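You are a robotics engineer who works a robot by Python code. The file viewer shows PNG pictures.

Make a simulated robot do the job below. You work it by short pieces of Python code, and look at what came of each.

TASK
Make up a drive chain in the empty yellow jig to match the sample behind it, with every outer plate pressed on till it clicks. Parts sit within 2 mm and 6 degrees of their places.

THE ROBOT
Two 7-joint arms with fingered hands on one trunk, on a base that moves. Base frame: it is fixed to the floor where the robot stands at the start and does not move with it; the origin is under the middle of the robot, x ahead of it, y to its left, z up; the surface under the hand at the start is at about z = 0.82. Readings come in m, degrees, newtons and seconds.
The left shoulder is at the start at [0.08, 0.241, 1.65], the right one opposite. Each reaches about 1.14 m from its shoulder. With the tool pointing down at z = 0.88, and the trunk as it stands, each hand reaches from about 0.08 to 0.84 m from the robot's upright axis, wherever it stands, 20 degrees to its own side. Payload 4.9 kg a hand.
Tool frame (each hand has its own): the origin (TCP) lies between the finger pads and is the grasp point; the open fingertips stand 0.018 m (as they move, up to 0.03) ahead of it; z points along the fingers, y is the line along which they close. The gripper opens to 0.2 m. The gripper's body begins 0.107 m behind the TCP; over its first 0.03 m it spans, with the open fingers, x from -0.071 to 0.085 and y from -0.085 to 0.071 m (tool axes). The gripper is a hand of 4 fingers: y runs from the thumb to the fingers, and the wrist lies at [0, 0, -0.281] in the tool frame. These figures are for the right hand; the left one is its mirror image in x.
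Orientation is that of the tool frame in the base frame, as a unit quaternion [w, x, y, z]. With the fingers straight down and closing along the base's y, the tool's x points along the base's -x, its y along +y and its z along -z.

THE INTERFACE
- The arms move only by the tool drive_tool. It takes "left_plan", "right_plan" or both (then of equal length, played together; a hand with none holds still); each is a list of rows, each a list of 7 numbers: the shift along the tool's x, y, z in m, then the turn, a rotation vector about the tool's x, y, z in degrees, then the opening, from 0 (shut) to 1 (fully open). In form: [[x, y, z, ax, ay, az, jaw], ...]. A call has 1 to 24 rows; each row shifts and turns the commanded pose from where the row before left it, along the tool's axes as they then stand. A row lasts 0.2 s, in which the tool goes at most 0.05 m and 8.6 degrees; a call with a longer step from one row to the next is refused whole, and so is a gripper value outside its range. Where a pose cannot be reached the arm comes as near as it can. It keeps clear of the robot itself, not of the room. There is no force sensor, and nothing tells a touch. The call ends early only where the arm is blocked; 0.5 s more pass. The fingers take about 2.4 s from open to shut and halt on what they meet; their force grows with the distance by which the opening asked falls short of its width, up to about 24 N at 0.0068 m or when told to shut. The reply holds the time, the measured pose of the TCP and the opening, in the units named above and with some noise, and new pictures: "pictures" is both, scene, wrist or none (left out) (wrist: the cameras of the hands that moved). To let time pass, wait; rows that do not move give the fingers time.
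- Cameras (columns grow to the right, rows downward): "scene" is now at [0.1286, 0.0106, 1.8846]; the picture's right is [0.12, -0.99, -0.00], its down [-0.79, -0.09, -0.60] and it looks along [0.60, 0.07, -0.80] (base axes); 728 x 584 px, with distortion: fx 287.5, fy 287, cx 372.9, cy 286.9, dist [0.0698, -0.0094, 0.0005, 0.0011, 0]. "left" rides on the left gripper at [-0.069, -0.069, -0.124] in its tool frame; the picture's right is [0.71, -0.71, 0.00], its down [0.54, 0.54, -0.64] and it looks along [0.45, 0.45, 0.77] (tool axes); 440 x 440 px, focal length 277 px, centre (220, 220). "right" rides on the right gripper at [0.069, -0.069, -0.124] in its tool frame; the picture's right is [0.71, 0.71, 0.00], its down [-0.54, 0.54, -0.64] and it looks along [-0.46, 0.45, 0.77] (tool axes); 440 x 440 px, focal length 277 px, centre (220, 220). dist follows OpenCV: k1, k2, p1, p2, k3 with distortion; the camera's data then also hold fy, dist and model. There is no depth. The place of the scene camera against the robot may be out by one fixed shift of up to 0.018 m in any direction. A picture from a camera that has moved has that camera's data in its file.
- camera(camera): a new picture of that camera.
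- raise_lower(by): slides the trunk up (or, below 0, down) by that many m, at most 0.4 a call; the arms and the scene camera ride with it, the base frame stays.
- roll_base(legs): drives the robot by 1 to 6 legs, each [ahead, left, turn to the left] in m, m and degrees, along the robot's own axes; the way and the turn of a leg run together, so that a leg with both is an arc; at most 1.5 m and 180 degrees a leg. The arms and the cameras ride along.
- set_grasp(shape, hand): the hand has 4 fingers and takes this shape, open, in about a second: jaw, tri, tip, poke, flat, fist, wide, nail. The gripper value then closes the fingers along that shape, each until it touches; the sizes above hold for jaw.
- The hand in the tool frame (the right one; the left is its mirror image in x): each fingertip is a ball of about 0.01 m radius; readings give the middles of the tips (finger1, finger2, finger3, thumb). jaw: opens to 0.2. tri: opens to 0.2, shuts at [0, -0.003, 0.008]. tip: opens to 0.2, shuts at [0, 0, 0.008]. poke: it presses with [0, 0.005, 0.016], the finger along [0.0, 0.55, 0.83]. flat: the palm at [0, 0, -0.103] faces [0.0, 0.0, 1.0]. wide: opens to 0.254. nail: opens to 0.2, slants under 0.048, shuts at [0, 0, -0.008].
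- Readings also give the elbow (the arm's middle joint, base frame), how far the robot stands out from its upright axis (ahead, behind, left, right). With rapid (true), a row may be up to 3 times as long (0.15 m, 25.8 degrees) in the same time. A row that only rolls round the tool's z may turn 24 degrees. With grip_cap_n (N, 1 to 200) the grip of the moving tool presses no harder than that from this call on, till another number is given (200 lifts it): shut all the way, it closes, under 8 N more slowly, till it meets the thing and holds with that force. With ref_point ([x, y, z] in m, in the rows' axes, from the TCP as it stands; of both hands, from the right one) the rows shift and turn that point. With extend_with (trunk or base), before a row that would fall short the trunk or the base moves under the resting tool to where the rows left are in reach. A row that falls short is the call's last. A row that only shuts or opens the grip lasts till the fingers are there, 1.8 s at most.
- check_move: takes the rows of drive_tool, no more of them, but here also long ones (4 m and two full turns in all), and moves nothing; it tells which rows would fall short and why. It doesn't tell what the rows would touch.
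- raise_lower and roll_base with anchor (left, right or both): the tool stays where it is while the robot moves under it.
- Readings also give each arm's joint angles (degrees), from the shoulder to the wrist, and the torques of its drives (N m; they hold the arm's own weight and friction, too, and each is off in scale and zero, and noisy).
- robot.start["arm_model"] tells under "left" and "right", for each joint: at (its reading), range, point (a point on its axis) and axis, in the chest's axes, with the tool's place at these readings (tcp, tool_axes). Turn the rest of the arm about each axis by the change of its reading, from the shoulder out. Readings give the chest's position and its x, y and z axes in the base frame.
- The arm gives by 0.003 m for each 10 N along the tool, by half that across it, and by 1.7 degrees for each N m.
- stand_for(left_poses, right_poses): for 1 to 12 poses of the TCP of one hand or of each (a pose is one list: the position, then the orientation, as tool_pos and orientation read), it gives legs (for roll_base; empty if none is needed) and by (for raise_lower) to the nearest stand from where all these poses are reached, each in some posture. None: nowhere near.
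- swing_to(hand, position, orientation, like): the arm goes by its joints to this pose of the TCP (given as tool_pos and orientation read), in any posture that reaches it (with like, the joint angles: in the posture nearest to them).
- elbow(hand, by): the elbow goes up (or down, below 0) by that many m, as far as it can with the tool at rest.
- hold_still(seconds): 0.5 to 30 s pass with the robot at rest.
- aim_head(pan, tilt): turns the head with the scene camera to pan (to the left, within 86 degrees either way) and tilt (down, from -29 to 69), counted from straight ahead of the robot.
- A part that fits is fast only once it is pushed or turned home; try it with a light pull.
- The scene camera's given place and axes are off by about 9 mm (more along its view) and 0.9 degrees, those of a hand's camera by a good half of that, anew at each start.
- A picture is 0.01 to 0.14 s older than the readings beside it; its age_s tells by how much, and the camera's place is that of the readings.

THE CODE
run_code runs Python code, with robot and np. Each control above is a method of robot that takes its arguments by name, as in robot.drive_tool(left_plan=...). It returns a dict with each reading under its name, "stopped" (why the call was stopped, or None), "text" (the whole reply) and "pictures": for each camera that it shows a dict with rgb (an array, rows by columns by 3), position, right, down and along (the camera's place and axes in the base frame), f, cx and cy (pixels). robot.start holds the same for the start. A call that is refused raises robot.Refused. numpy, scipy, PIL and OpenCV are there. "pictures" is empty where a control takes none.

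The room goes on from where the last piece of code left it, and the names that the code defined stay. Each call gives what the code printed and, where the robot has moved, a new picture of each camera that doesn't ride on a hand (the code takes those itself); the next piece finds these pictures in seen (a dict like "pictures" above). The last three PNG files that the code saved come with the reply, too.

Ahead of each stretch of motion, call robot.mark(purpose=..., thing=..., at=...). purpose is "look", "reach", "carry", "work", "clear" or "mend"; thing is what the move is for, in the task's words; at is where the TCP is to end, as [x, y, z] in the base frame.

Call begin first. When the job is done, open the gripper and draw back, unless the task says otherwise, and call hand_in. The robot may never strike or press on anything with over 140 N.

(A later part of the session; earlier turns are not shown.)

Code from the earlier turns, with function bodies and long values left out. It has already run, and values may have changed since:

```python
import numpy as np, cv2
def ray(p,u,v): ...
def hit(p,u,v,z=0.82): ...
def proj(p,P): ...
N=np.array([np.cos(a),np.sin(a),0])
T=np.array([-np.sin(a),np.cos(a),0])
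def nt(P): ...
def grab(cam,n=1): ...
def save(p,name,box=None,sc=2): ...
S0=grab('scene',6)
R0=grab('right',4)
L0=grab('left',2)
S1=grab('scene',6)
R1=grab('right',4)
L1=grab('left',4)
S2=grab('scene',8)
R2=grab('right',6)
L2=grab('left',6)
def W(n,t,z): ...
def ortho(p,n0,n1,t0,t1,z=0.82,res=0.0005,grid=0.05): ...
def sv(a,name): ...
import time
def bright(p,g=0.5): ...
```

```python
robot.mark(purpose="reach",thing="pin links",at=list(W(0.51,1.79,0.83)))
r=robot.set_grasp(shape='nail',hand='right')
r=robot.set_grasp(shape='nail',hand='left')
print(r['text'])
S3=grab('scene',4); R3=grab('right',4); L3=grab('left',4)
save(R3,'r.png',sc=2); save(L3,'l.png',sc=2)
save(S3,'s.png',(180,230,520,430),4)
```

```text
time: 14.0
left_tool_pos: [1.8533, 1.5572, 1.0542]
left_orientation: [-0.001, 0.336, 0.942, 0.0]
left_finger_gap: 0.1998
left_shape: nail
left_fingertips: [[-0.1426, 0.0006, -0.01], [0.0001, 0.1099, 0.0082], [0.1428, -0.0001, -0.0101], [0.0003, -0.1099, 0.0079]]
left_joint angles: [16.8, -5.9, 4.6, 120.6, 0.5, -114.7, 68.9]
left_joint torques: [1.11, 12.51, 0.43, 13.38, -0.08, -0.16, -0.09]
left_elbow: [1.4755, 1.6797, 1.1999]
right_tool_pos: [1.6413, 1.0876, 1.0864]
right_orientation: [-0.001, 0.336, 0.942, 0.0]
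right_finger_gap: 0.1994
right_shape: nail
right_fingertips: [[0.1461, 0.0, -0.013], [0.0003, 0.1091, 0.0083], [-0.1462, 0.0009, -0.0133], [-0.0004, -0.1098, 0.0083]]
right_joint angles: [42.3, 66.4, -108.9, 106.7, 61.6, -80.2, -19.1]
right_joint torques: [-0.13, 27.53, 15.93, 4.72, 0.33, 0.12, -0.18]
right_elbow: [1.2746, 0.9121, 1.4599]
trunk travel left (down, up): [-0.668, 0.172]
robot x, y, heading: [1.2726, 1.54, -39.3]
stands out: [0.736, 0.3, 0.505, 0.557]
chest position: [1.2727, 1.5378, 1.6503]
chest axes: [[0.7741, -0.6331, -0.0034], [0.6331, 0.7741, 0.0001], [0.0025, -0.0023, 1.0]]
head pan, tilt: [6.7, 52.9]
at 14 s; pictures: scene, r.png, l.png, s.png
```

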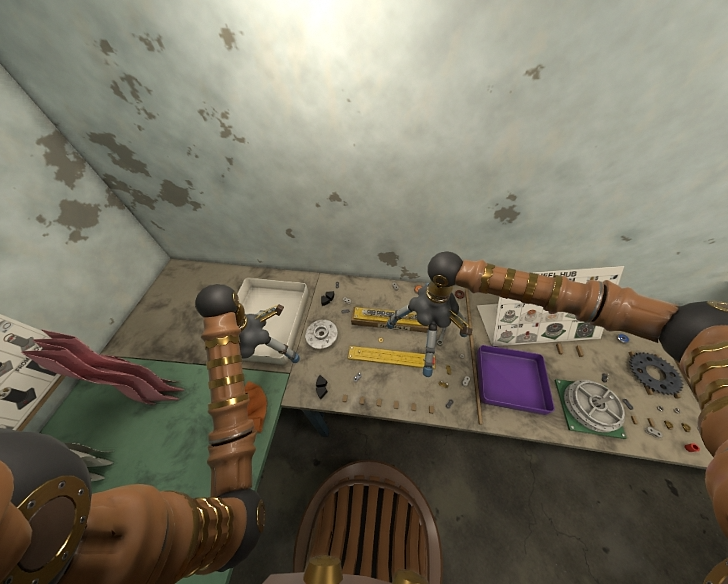

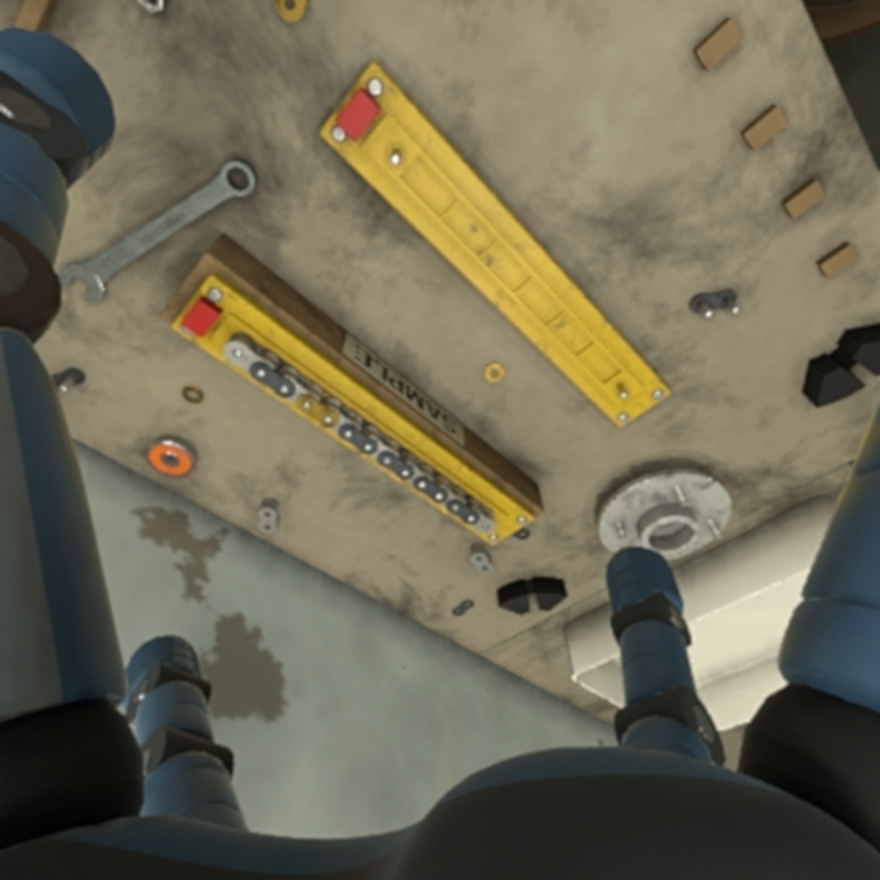

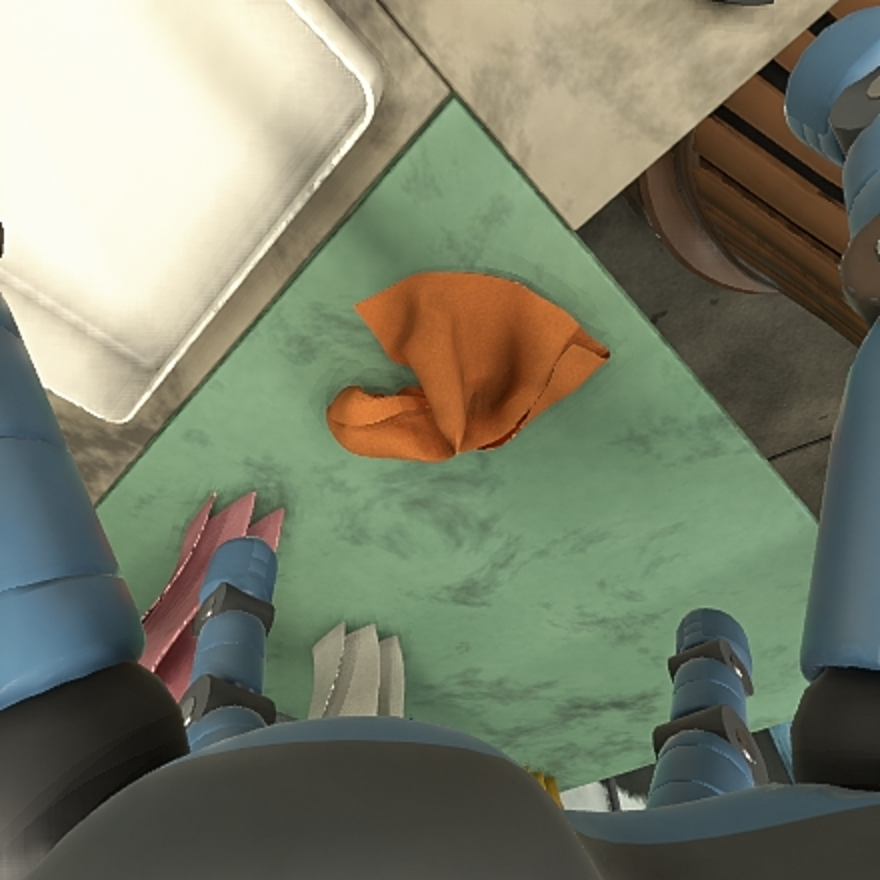

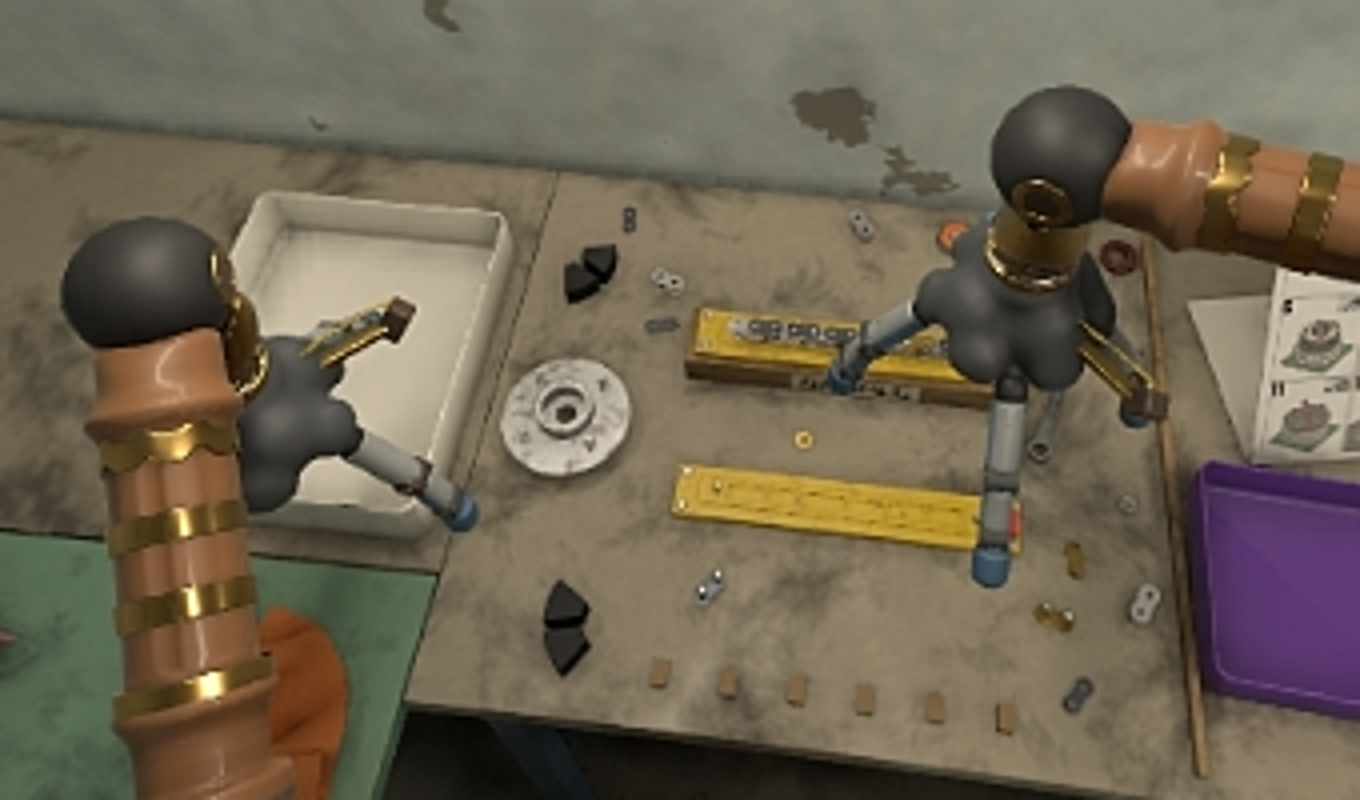

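```python
from scipy.spatial.transform import Rotation as Rot
t0=time.time()
for cam in ('right','left'):
    ps=[robot.camera(camera=cam)['pictures'][cam] for i in range(12)]
    print(np.array([np.r_[q['position'],q['right'],q['along']] for q in ps]))
    a=np.array([q['rgb'] for q in ps]).astype(float); print(a.std(0).mean())
print(time.time()-t0)
print(robot.camera(camera='right').keys())
```

```text
[[ 1.5443  1.0793  1.2111 -0.0995  0.995   0.0018  0.6383  0.0653 -0.7671]
 [ 1.5443  1.0793  1.2111 -0.0995  0.995   0.0018  0.6383  0.0653 -0.7671]
 [ 1.5443  1.0793  1.2111 -0.0995  0.995   0.0018  0.6383  0.0653 -0.7671]
 [ 1.5443  1.0793  1.2111 -0.0995  0.995   0.0018  0.6383  0.0653 -0.7671]
 [ 1.5443  1.0793  1.2111 -0.0995  0.995   0.0018  0.6383  0.0653 -0.7671]
 [ 1.5443  1.0793  1.2111 -0.0995  0.995   0.0018  0.6383  0.0653 -0.7671]
 [ 1.5443  1.0793  1.2111 -0.0995  0.995   0.0018  0.6383  0.0653 -0.7671]
 [ 1.5443  1.0793  1.2111 -0.0995  0.995   0.0018  0.6383  0.0653 -0.7671]
 [ 1.5443  1.0793  1.2111 -0.0995  0.995   0.0018  0.6383  0.0653 -0.7671]
 [ 1.5443  1.0793  1.2111 -0.0995  0.995   0.0018  0.6383  0.0653 -0.7671]
 [ 1.5443  1.0793  1.2111 -0.0995  0.995   0.0018  0.6383  0.0653 -0.7671]
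 [ 1.5443  1.0793  1.2111 -0.0995  0.995   0.0018  0.6383  0.0653 -0.7671]]
5.162506154770631
[[ 1.8636  1.4593  1.1781 -0.995  -0.0995  0.0025 -0.0659  0.6404 -0.7652]
 [ 1.8636  1.4593  1.1781 -0.995  -0.0995  0.0025 -0.0659  0.6404 -0.7652]
 [ 1.8636  1.4593  1.1781 -0.995  -0.0995  0.0025 -0.0659  0.6404 -0.7652]
 [ 1.8636  1.4593  1.1781 -0.995  -0.0995  0.0025 -0.0659  0.6404 -0.7652]
 [ 1.8636  1.4593  1.1781 -0.995  -0.0995  0.0025 -0.0659  0.6404 -0.7652]
 [ 1.8636  1.4593  1.1781 -0.995  -0.0995  0.0025 -0.0659  0.6404 -0.7652]
 [ 1.8636  1.4593  1.1781 -0.995  -0.0995  0.0025 -0.0659  0.6404 -0.7652]
 [ 1.8636  1.4593  1.1781 -0.995  -0.0995  0.0025 -0.0659  0.6404 -0.7652]
 [ 1.8636  1.4593  1.1781 -0.995  -0.0995  0.0025 -0.0659  0.6404 -0.7652]
 [ 1.8636  1.4593  1.1781 -0.995  -0.0995  0.0025 -0.0659  0.6404 -0.7652]
 [ 1.8636  1.4593  1.1781 -0.995  -0.0995  0.0025 -0.0659  0.6404 -0.7652]
 [ 1.8636  1.4593  1.1781 -0.995  -0.0995  0.0025 -0.0659  0.6404 -0.7652]]
4.565258514063517
9.245802164077759
dict_keys(['stopped', 'text', 'taken', 'pictures'])
at 14 s; pictures: none, as the robot has not moved
```

```python
Z=np.array([0,0,1.])
def q2R(q): return Rot.from_quat([q[1],q[2],q[3],q[0]]).as_matrix()
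def R2q(R): q=Rot.from_matrix(R).as_quat(); return [q[3],q[0],q[1],q[2]]
B=np.stack([N,T,Z],1)   # bench -> world
def Rb(psi,tilt=0,lean=0):
    # bench-frame tool axes; psi: direction of tool x, deg from +n toward +t (90 = along the jig)
    c,s=np.cos(np.radians(psi)),np.sin(np.radians(psi))
    x=np.array([c,s,0]); z=-Z; y=np.cross(z,x)
    return np.stack([x,y,z],1)@Rot.from_euler('y',tilt,degrees=True).as_matrix()@Rot.from_euler('x',lean,degrees=True).as_matrix()
def psi_of(R): y=R[:,1]; return (np.degrees(np.arctan2(y[1],y[0]))+90+180)%360-180
last=r
def meas(h,r=None):
    r=r or last
    return B.T@np.array(r[h+'_tool_pos']), B.T@q2R(r[h+'_orientation'])
cmd={h:list(meas(h))+[1.0] for h in ('left','right')}
LOG=[]
def seg_n(p0,R0,p1,R1,v,w):
    d=np.linalg.norm(p1-p0); a=np.degrees(Rot.from_matrix(R0.T@R1).magnitude())
    return max(1,int(np.ceil(max(d/v,a/w)-1e-6)))
def build(h,wps,v=0.045,w=8.2):
    # wps: list of dict(p,R,g,[v],[n]) -> list of poses
    p0,R0,g0=cmd[h]; out=[]
    for wp in wps:
        p1=np.array(wp.get('p',p0),float); R1=wp.get('R',R0); g1=wp.get('g',g0)
        n=max(wp.get('n',1),seg_n(p0,R0,p1,R1,wp.get('v',v),w))
        rv=Rot.from_matrix(R0.T@R1).as_rotvec()
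        for i in range(1,n+1):
            s=i/n; out.append((p0+(p1-p0)*s,R0@Rot.from_rotvec(rv*s).as_matrix(),g1))
        p0,R0,g0=p1,R1,g1
    return out
def rows_of(h,poses,start=None):
    p0,R0,_=start or cmd[h]; rows=[]
    for p1,R1,g in poses:
        rows.append([float(x) for x in np.r_[R0.T@(p1-p0),np.degrees(Rot.from_matrix(R0.T@R1).as_rotvec()),g]]); p0,R0=p1,R1
    return rows
def status(hs=('left','right')):
    for h in hs:
        p,R=meas(h); e=np.degrees(Rot.from_matrix(R@cmd[h][1].T).as_rotvec())
        print(h,'p',p,'err mm',((p-cmd[h][0])*1000).round(1),'psi %.1f'%psi_of(R),'rot err',e.round(2),'gap',last[h+'_finger_gap'],'q',last[h+'_joint angles'])
        print('    tips',last[h+'_fingertips'])
PIC={}
def play(plans,check=False,quiet=False,**kw):
    global last
    n=max(len(x) for x in plans.values())
    for h in plans: plans[h]=plans[h]+[plans[h][-1]]*(n-len(plans[h]))
    if check:
        st={h:None for h in plans}
        idx=list(np.unique(np.linspace(0,n-1,min(n,24)).round().astype(int)))
        rr=robot.check_move(**{h+'_plan':rows_of(h,[plans[h][i] for i in idx]) for h in plans}); print(rr['text']); return rr
    for i in range(0,n,24):
        args={h+'_plan':rows_of(h,plans[h][i:i+24]) for h in plans}
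        rr=robot.drive_tool(pictures='wrist',**args,**kw); last=rr
        for h in plans: cmd[h]=list(plans[h][min(i+23,n-1)])
        for h in rr['pictures']:
            if h in ('left','right'):
                q=dict(rr['pictures'][h]); q['tp'],q['tR']=meas(h); q['cp'],q['cR']=cmd[h][0].copy(),cmd[h][1].copy(); q['h']=h; q['tips']=np.array(rr[h+'_fingertips']); q['time']=rr['time']; q['id']=len(LOG)
                PIC[h]=q; LOG.append(q)
        if rr['stopped']: print('STOPPED',rr['stopped']); print(rr['text']); break
    if not quiet: print('t',last['time'],'chest z',last['chest position'][2]); status(list(plans))
    return last
def go(left=None,right=None,check=False,quiet=False,**kw):
    plans={}
    for h,w in (('left',left),('right',right)):
        if w is not None: plans[h]=build(h,w if isinstance(w,list) else [w])
    return play(plans,check,quiet,**kw)
print(psi_of(cmd['left'][1]),cmd)
Lw=dict(p=[0.495,2.10,0.93],R=Rb(145),g=0.14); Rw=dict(p=[0.505,1.785,0.95],R=Rb(78),g=0.14)
go(Lw,Rw,check=True)
```

```text
-179.86136830089424 {'left': [array([0.4437, 2.3796, 1.0542]), array([[-1.    , -0.0024, -0.0019],
       [-0.0024,  1.    , -0.0007],
       [ 0.0019, -0.0007, -1.    ]]), 1.0], 'right': [array([0.578 , 1.8822, 1.0864]), array([[-1.    , -0.0024, -0.0019],
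       [-0.0024,  1.    , -0.0007],
       [ 0.0019, -0.0007, -1.    ]]), 1.0]}
every row is in reach
left fingertips at the last pose, as now bent (base frame): [[1.754, 1.173, 0.94], [1.822, 1.339, 0.923], [1.678, 1.447, 0.941], [1.61, 1.28, 0.922]]
right fingertips at the last pose, as now bent (base frame): [[1.636, 1.15, 0.965], [1.59, 0.974, 0.943], [1.407, 0.968, 0.964], [1.453, 1.145, 0.943]]
at 14 s; pictures: scene
```

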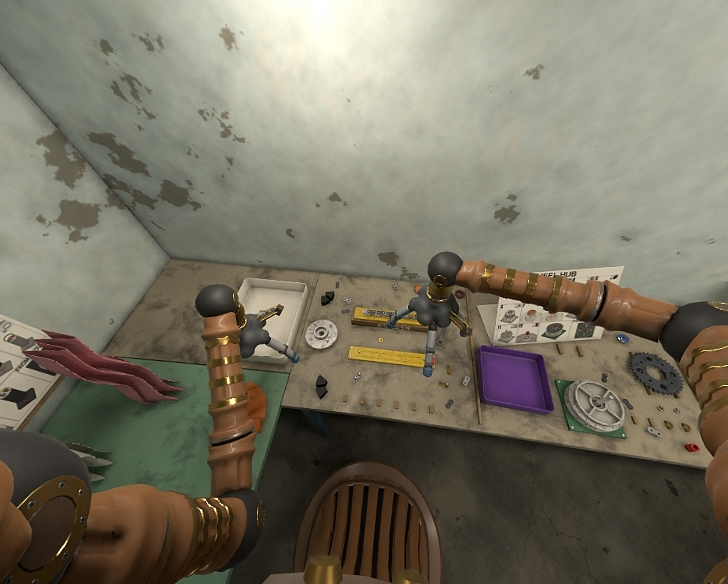

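```python
for h in cmd: cmd[h][1]=Rb(180.14)
robot.mark(purpose="reach",thing="pin links",at=list(W(0.505,1.785,0.95)))
Lw['n']=13; Rw['n']=13
go(Lw,Rw)
save(PIC['right'],'r.png',sc=2.5); save(PIC['left'],'l.png',sc=2.5)
```

```text
t 17.8 chest z 1.651
left p [0.4952 2.1008 0.9301] err mm [0.2 0.8 0.1] psi 145.2 rot err [ 0.   -0.11  0.25] gap 0.0273 q [-1.6, -3.2, -15.8, 100.1, -0.9, -96.7, 72.3]
    tips [[-0.1463, 0.0, -0.0134], [-0.0004, 0.0234, -0.0072], [0.1461, 0.0003, -0.0127], [0.0005, -0.0239, -0.008]]
right p [0.5034 1.7838 0.9527] err mm [-1.6 -1.2  2.7] psi 78.2 rot err [ 0.1  -0.06  0.19] gap 0.0281 q [71.5, 41.2, -115.8, 104.8, 36.3, -85.0, 59.5]
    tips [[0.1447, -0.0001, -0.0124], [-0.0001, 0.0238, -0.0083], [-0.1452, 0.0004, -0.0128], [-0.0002, -0.0233, -0.0078]]
at 18 s; pictures: scene, r.png, l.png
```

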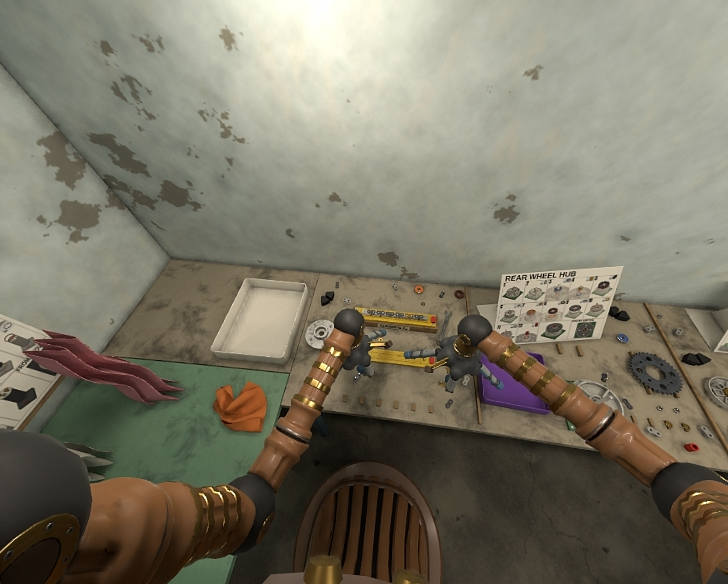

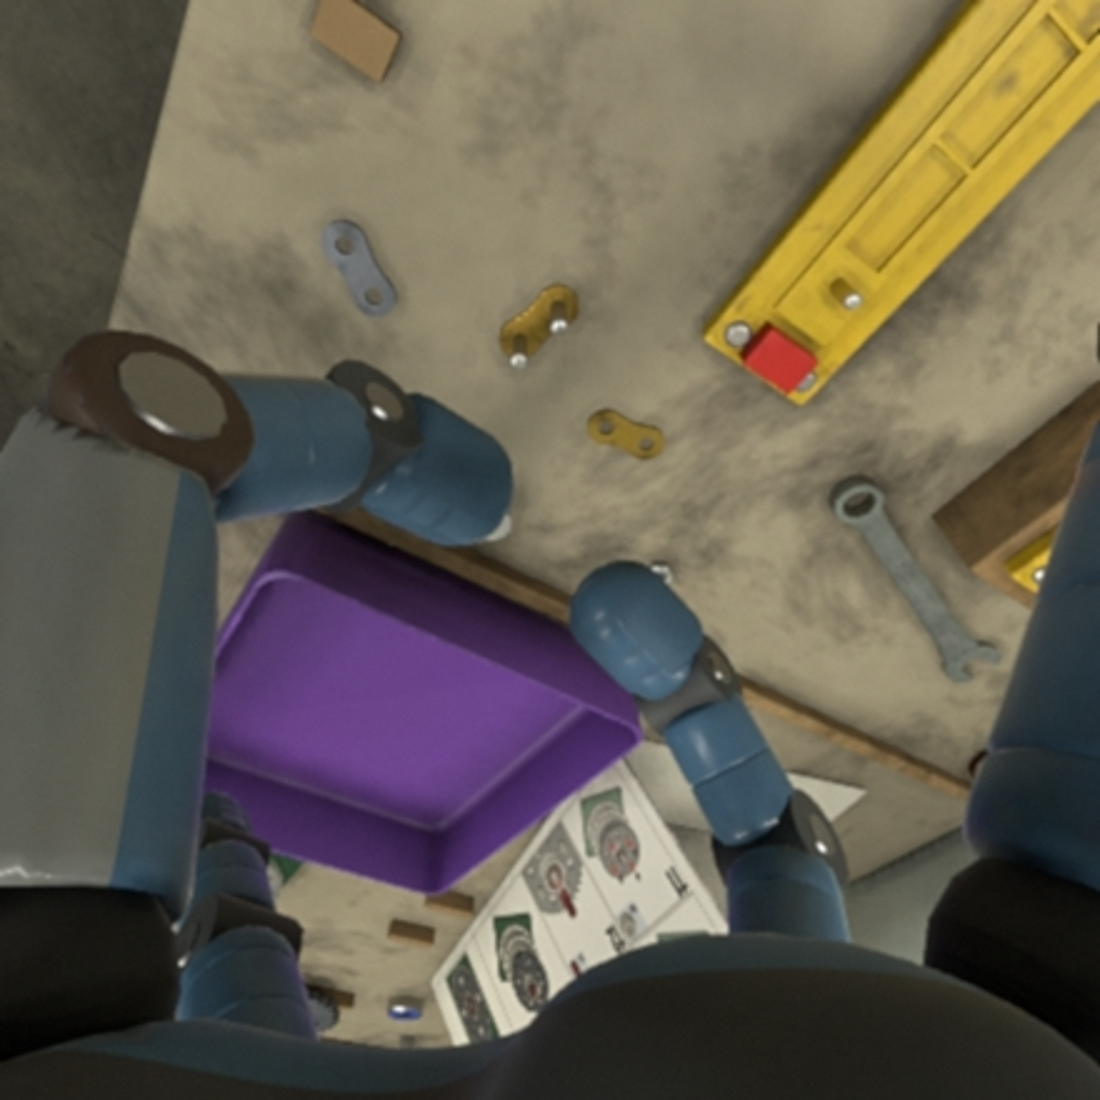

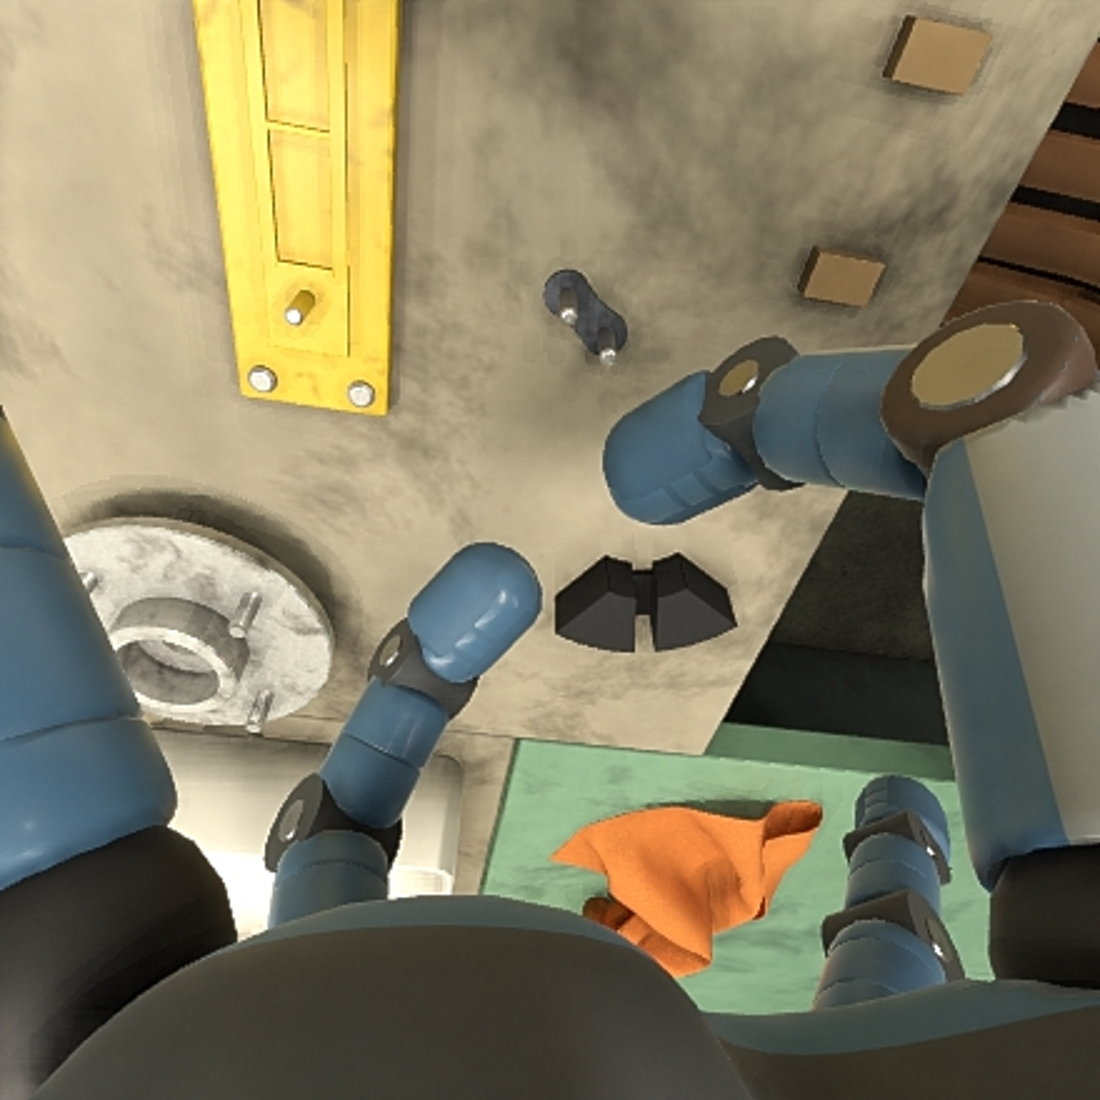

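```python
def tag(q,h,r):
    q['tp'],q['tR']=meas(h,r); q['h']=h; q['tips']=np.array(r[h+'_fingertips']); return q
a=ortho(PIC['left'],0.46,0.63,1.98,2.16,z=0.82,res=0.00016,grid=0.01); sv(a,'a.png')
a=ortho(PIC['right'],0.42,0.63,1.73,1.93,z=0.82,res=0.00018,grid=0.01); sv(a,'b.png')
for h in ('left','right'):
    q=PIC[h]; C=B.T@np.stack([q['right'],q['down'],q['along']],1)
    print(h,q['tR'].T@(B.T@q['position']-q['tp']),'\n',q['tR'].T@C,q['f'])
```

```text
left [-0.0681 -0.0689 -0.1232] 
 [[ 0.7086  0.5414  0.4525]
 [-0.7056  0.5434  0.4546]
 [ 0.0002 -0.6414  0.7671]] 277.4
right [ 0.0717 -0.0699 -0.1216] 
 [[ 0.706  -0.5409 -0.4572]
 [ 0.7083  0.5399  0.4548]
 [ 0.0008 -0.645   0.7642]] 277.4
at 18 s; pictures: a.png, b.png
```

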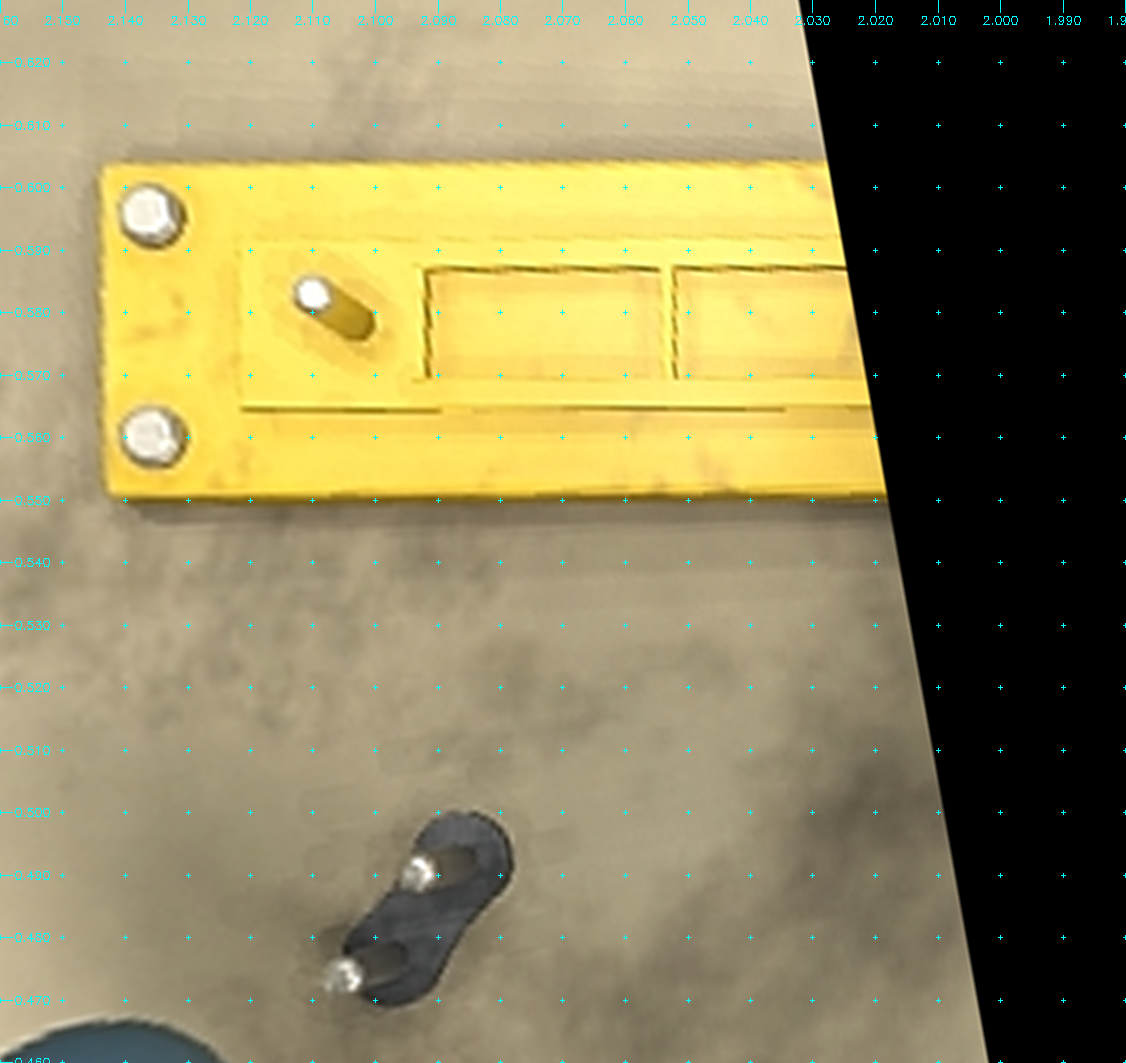

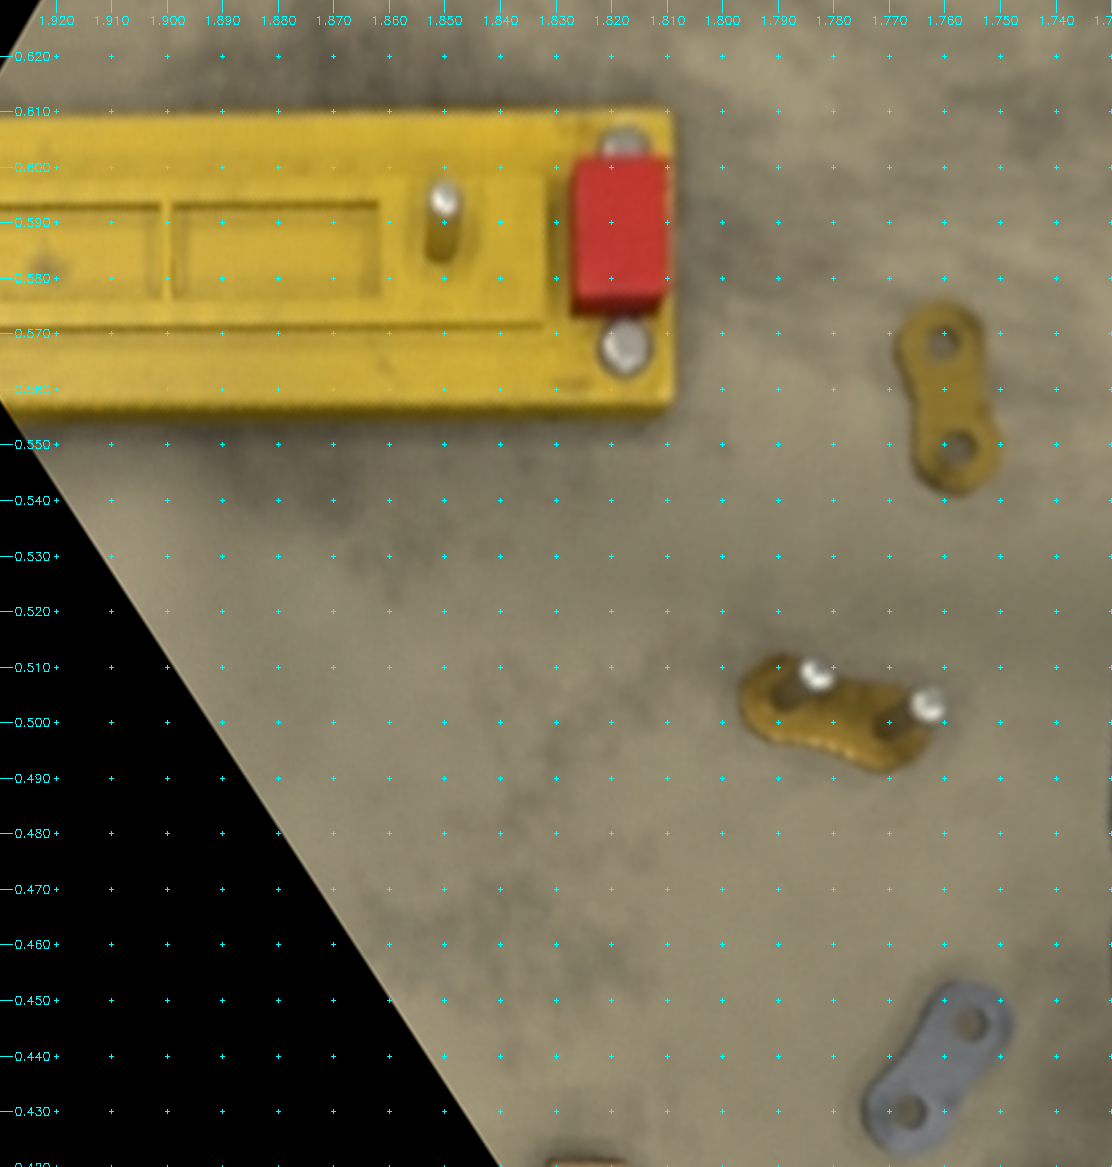

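```python
def cam(q): return B.T@np.array(q['position']), B.T@np.stack([q['right'],q['down'],q['along']],1)
Rn=grab('right'); Ln=grab('left')
for n,q in dict(R0=R0,R1=R1,R2=R2,R3=R3,Rp=PIC['right'],Rn=Rn,L0=L0,L1=L1,L2=L2,L3=L3,Lp=PIC['left'],Ln=Ln).items():
    print(n,cam(q)[0],q['right'],q['down'],q['age_s'])
for h,q in (('right',Rn),('left',Ln)):
    p_,C=cam(q); print(cmd[h][1].T@(p_-cmd[h][0]),'\n',cmd[h][1].T@C)
print(last['text'])
```

```text
R0 [0.509  0.181  1.2104] [-0.7073  0.7069  0.0016] [0.5429 0.5418 0.6417] 0.024
R1 [0.4234 1.0061 1.21  ] [-0.1015  0.9948  0.    ] [0.7632 0.0778 0.6414] 0.042
R2 [0.5071 1.8128 1.211 ] [-0.1     0.995   0.0019] [0.7631 0.0755 0.6419] 0.04
R3 [0.5083 1.8142 1.2111] [-0.0995  0.995   0.0018] [0.7634 0.0752 0.6416] 0.014
Rp [0.4495 1.8681 1.0744] [ 0.994  -0.1098  0.001 ] [-0.0846 -0.7601  0.6443] 0.045
Rn [0.4495 1.8681 1.0744] [ 0.994  -0.1098  0.001 ] [-0.0846 -0.7601  0.6443] 0.045
L0 [0.1973 0.5694 1.1774] [-0.7068 -0.7075  0.0017] [-0.5405  0.5415  0.644 ] 0.028
L1 [0.4299 1.5042 1.1783] [-0.9952 -0.0982  0.0016] [-0.074   0.7611  0.6445] 0.047
L2 [0.5156 2.3105 1.1776] [-0.9951 -0.099   0.0007] [-0.0752  0.7606  0.6448] 0.045
L3 [0.5138 2.3105 1.1781] [-0.995  -0.0995  0.0025] [-0.0746  0.7616  0.6438] 0.018
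Lp [0.5117 2.0053 1.0533] [-0.8723  0.489  -0.0022] [0.3739 0.67   0.6412] 0.017
Ln [0.5117 2.0053 1.0533] [-0.8723  0.489  -0.0022] [0.3739 0.67   0.6412] 0.017
[ 0.0697 -0.0715 -0.1244] 
 [[ 0.7083 -0.5403 -0.4542]
 [ 0.7059  0.5413  0.4568]
 [-0.001  -0.6443  0.7648]]
[-0.068  -0.068  -0.1233] 
 [[ 0.7056  0.5448  0.4532]
 [-0.7087  0.5403  0.4536]
 [ 0.0022 -0.6412  0.7673]]
time: 17.8
left_tool_pos: [1.7161, 1.309, 0.9301]
left_orientation: [0.001, 0.603, 0.798, 0.0]
left_finger_gap: 0.0273
left_shape: nail
left_fingertips: [[-0.1463, 0.0, -0.0134], [-0.0004, 0.0234, -0.0072], [0.1461, 0.0003, -0.0127], [0.0005, -0.0239, -0.008]]
left_joint angles: [-1.6, -3.2, -15.8, 100.1, -0.9, -96.7, 72.3]
left_joint torques: [0.75, 14.37, -0.08, 13.49, -0.17, -0.22, -0.02]
left_elbow: [1.4853, 1.6579, 1.2023]
right_tool_pos: [1.5212, 1.0589, 0.9527]
right_orientation: [0.0, 0.943, 0.332, 0.001]
right_finger_gap: 0.0281
right_shape: nail
right_fingertips: [[0.1447, -0.0001, -0.0124], [-0.0001, 0.0238, -0.0083], [-0.1452, 0.0004, -0.0128], [-0.0002, -0.0233, -0.0078]]
right_joint angles: [71.5, 41.2, -115.8, 104.8, 36.3, -85.0, 59.5]
right_joint torques: [-0.92, 16.78, 10.81, 7.59, 0.35, 0.19, -0.25]
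right_elbow: [1.1133, 1.0293, 1.3067]
left joints allow a turn about the tool's z of: [240.0, -100.0]
right joints allow a turn about the tool's z of: [140.0, -270.0]
trunk travel left (down, up): [-0.668, 0.172]
robot x, y, heading: [1.2726, 1.54, -39.3]
stands out: [0.63, 0.3, 0.32, 0.589]
chest position: [1.2701, 1.5367, 1.651]
chest axes: [[0.774, -0.6331, -0.0027], [0.6331, 0.774, 0.001], [0.0015, -0.0025, 1.0]]
head pan, tilt: [6.7, 52.9]
at 18 s; pictures: none, as the robot has not moved
```

```python
from scipy.optimize import least_squares, minimize
def nomC(h):
    s=1 if h=='right' else -1; a=np.radians(40); k=np.sqrt(.5)
    al=np.array([-s*k*np.sin(a),k*np.sin(a),np.cos(a)]); rt=np.array([k,s*k,0]); dn=np.cross(al,rt)
    return np.array([s*0.0688,-0.0688,-0.124]),np.stack([rt,dn,al],1)
print(nomC('right'),nomC('left'))
CAL={'left':np.zeros(6),'right':np.zeros(6)}
Z0=0.82
def camT(h,cal=None):
    cal=CAL[h] if cal is None else cal
    c,C=nomC(h); return c+cal[:3],Rot.from_rotvec(cal[3:]).as_matrix()@C
def avgR(Rs,w): return Rot.from_matrix(np.array(Rs)).mean(w).as_matrix()
def fuse(q):
    # tool pose prior from camera reading, tool reading
    c,C=nomC(q['h']); p_,Cw=cam(q); U,_,Vt=np.linalg.svd(Cw@C.T); R1_=U@Vt
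    R=avgR([R1_,q['tR']],[1,1]) if 'tR' in q else R1_
    p1=p_-R@c
    q['P0']=(p1+q['tp'])/2 if 'tp' in q else p1; q['R0']=R; q['P']=q['P0'].copy(); q['R']=R.copy()
for q,h in ((R0,'right'),(R1,'right'),(R2,'right'),(R3,'right'),(L1,'left'),(L2,'left'),(L3,'left')): q['h']=h; fuse(q)
for q in LOG: fuse(q)
F=277.4; CX=CY=219.5
def campose(q,cal=None,P=None,R=None):
    c,C=camT(q['h'],cal); P=q['P'] if P is None else P; R=q['R'] if R is None else R
    return P+R@c,R@C
def pj(cp,X):
    Y=(np.asarray(X,float)-cp[0])@cp[1]; return Y[...,:2]/Y[...,2:]*F+CX
def rays(cp,uv):
    uv=np.asarray(uv,float); d=np.concatenate([(uv-CX)/F,np.ones(uv.shape[:-1]+(1,))],-1)@cp[1].T; return d
def bp(cp,uv,z):
    d=rays(cp,uv); return cp[0]+d*((z-cp[0][2])/d[...,2:])
def asw(q):
    c,C=campose(q); return dict(rgb=q['rgb'],position=B@c,right=B@C[:,0],down=B@C[:,1],along=B@C[:,2],f=F,cx=CX,cy=CY)
def tri(obs):
    A=np.zeros((3,3)); b=np.zeros(3)
    for q,uv in obs:
        if 'h' in q: cp=campose(q); o=cp[0]; d=rays(cp,uv)
        else: o=B.T@q['position']; d=B.T@ray(q,*uv)
        d=d/np.linalg.norm(d); M=np.eye(3)-np.outer(d,d); A+=M; b+=M@o
    return np.linalg.solve(A,b)
Rp=PIC['right']; Lp=PIC['left']
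print('tray rim corner',tri([(Rp,(641/2.5,735/2.5)),(S3,(180+1205/4,230+462/4))]))
print('tray near-left',tri([(Rp,(272/2.5,572/2.5)),(S3,(180+1203/4,230+690/4))]))
print('peg',tri([(Rp,(851/2.5,299/2.5)),(R3,(395/2,157/2))]))
print('red',tri([(Rp,(772/2.5,328/2.5)),(R3,(379/2,108/2))]))
```

```text
(array([ 0.0688, -0.0688, -0.124 ]), array([[ 0.7071, -0.5417, -0.4545],
       [ 0.7071,  0.5417,  0.4545],
       [ 0.    , -0.6428,  0.766 ]])) (array([-0.0688, -0.0688, -0.124 ]), array([[ 0.7071,  0.5417,  0.4545],
       [-0.7071,  0.5417,  0.4545],
       [ 0.    , -0.6428,  0.766 ]]))
tray rim corner [0.6466 1.6587 0.8807]
tray near-left [0.4493 1.6882 0.8983]
peg [0.5855 1.8533 0.8401]
red [0.5738 1.8298 0.8332]
at 18 s; pictures: none, as the robot has not moved
```

```python
robot.mark(purpose="reach",thing="pin links",at=list(W(0.5,1.77,0.90)))
r=robot.set_grasp(shape='tip',hand='right')
r=robot.set_grasp(shape='tip',hand='left'); last=r
status()
for h in cmd: cmd[h][2]=1.0
go(dict(p=[0.477,2.097,0.885],R=Rb(146),g=0.10,n=10),dict(p=[0.499,1.770,0.895],R=Rb(52),g=0.10,n=10))
for h in PIC: fuse(PIC[h])
save(PIC['right'],'r.png',sc=2.5); save(PIC['left'],'l.png',sc=2.5)
```

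```text
left p [0.4953 2.1008 0.93  ] err mm [0.3 0.8 0. ] psi 145.2 rot err [ 0.   -0.11  0.25] gap 0.194 q [-1.6, -3.2, -15.8, 100.1, -0.9, -96.7, 72.3]
    tips [[-0.1463, 0.0, -0.0134], [0.0005, 0.1056, 0.0093], [0.1461, 0.0003, -0.0127], [0.0001, -0.1091, 0.01]]
right p [0.5036 1.7833 0.9524] err mm [-1.4 -1.7  2.4] psi 78.2 rot err [-0.06 -0.1   0.19] gap 0.1992 q [71.5, 41.2, -115.8, 104.7, 36.3, -85.0, 59.5]
    tips [[0.1447, -0.0001, -0.0124], [-0.0004, 0.1102, 0.0075], [-0.1452, 0.0004, -0.0128], [-0.0003, -0.1096, 0.008]]
t 22.3 chest z 1.651
left p [0.4768 2.0981 0.8849] err mm [-0.2  1.1 -0.1] psi 146.1 rot err [0.11 0.01 0.14] gap 0.0457 q [-1.9, -5.1, -16.1, 95.8, -1.5, -90.8, 73.9]
    tips [[-0.1463, 0.0, -0.0134], [-0.0007, 0.0274, 0.0092], [0.1461, 0.0003, -0.0127], [-0.0001, -0.0391, 0.0078]]
right p [0.4961 1.7704 0.896 ] err mm [-2.9  0.4  1. ] psi 52.1 rot err [ 0.24 -0.08  0.14] gap 0.0399 q [79.1, 33.2, -116.7, 98.0, 29.5, -82.4, 75.9]
    tips [[0.1447, -0.0001, -0.0124], [-0.0004, 0.0256, 0.0091], [-0.1452, 0.0004, -0.0128], [-0.0001, -0.0365, 0.0081]]
at 23 s; pictures: scene, r.png, l.png
```

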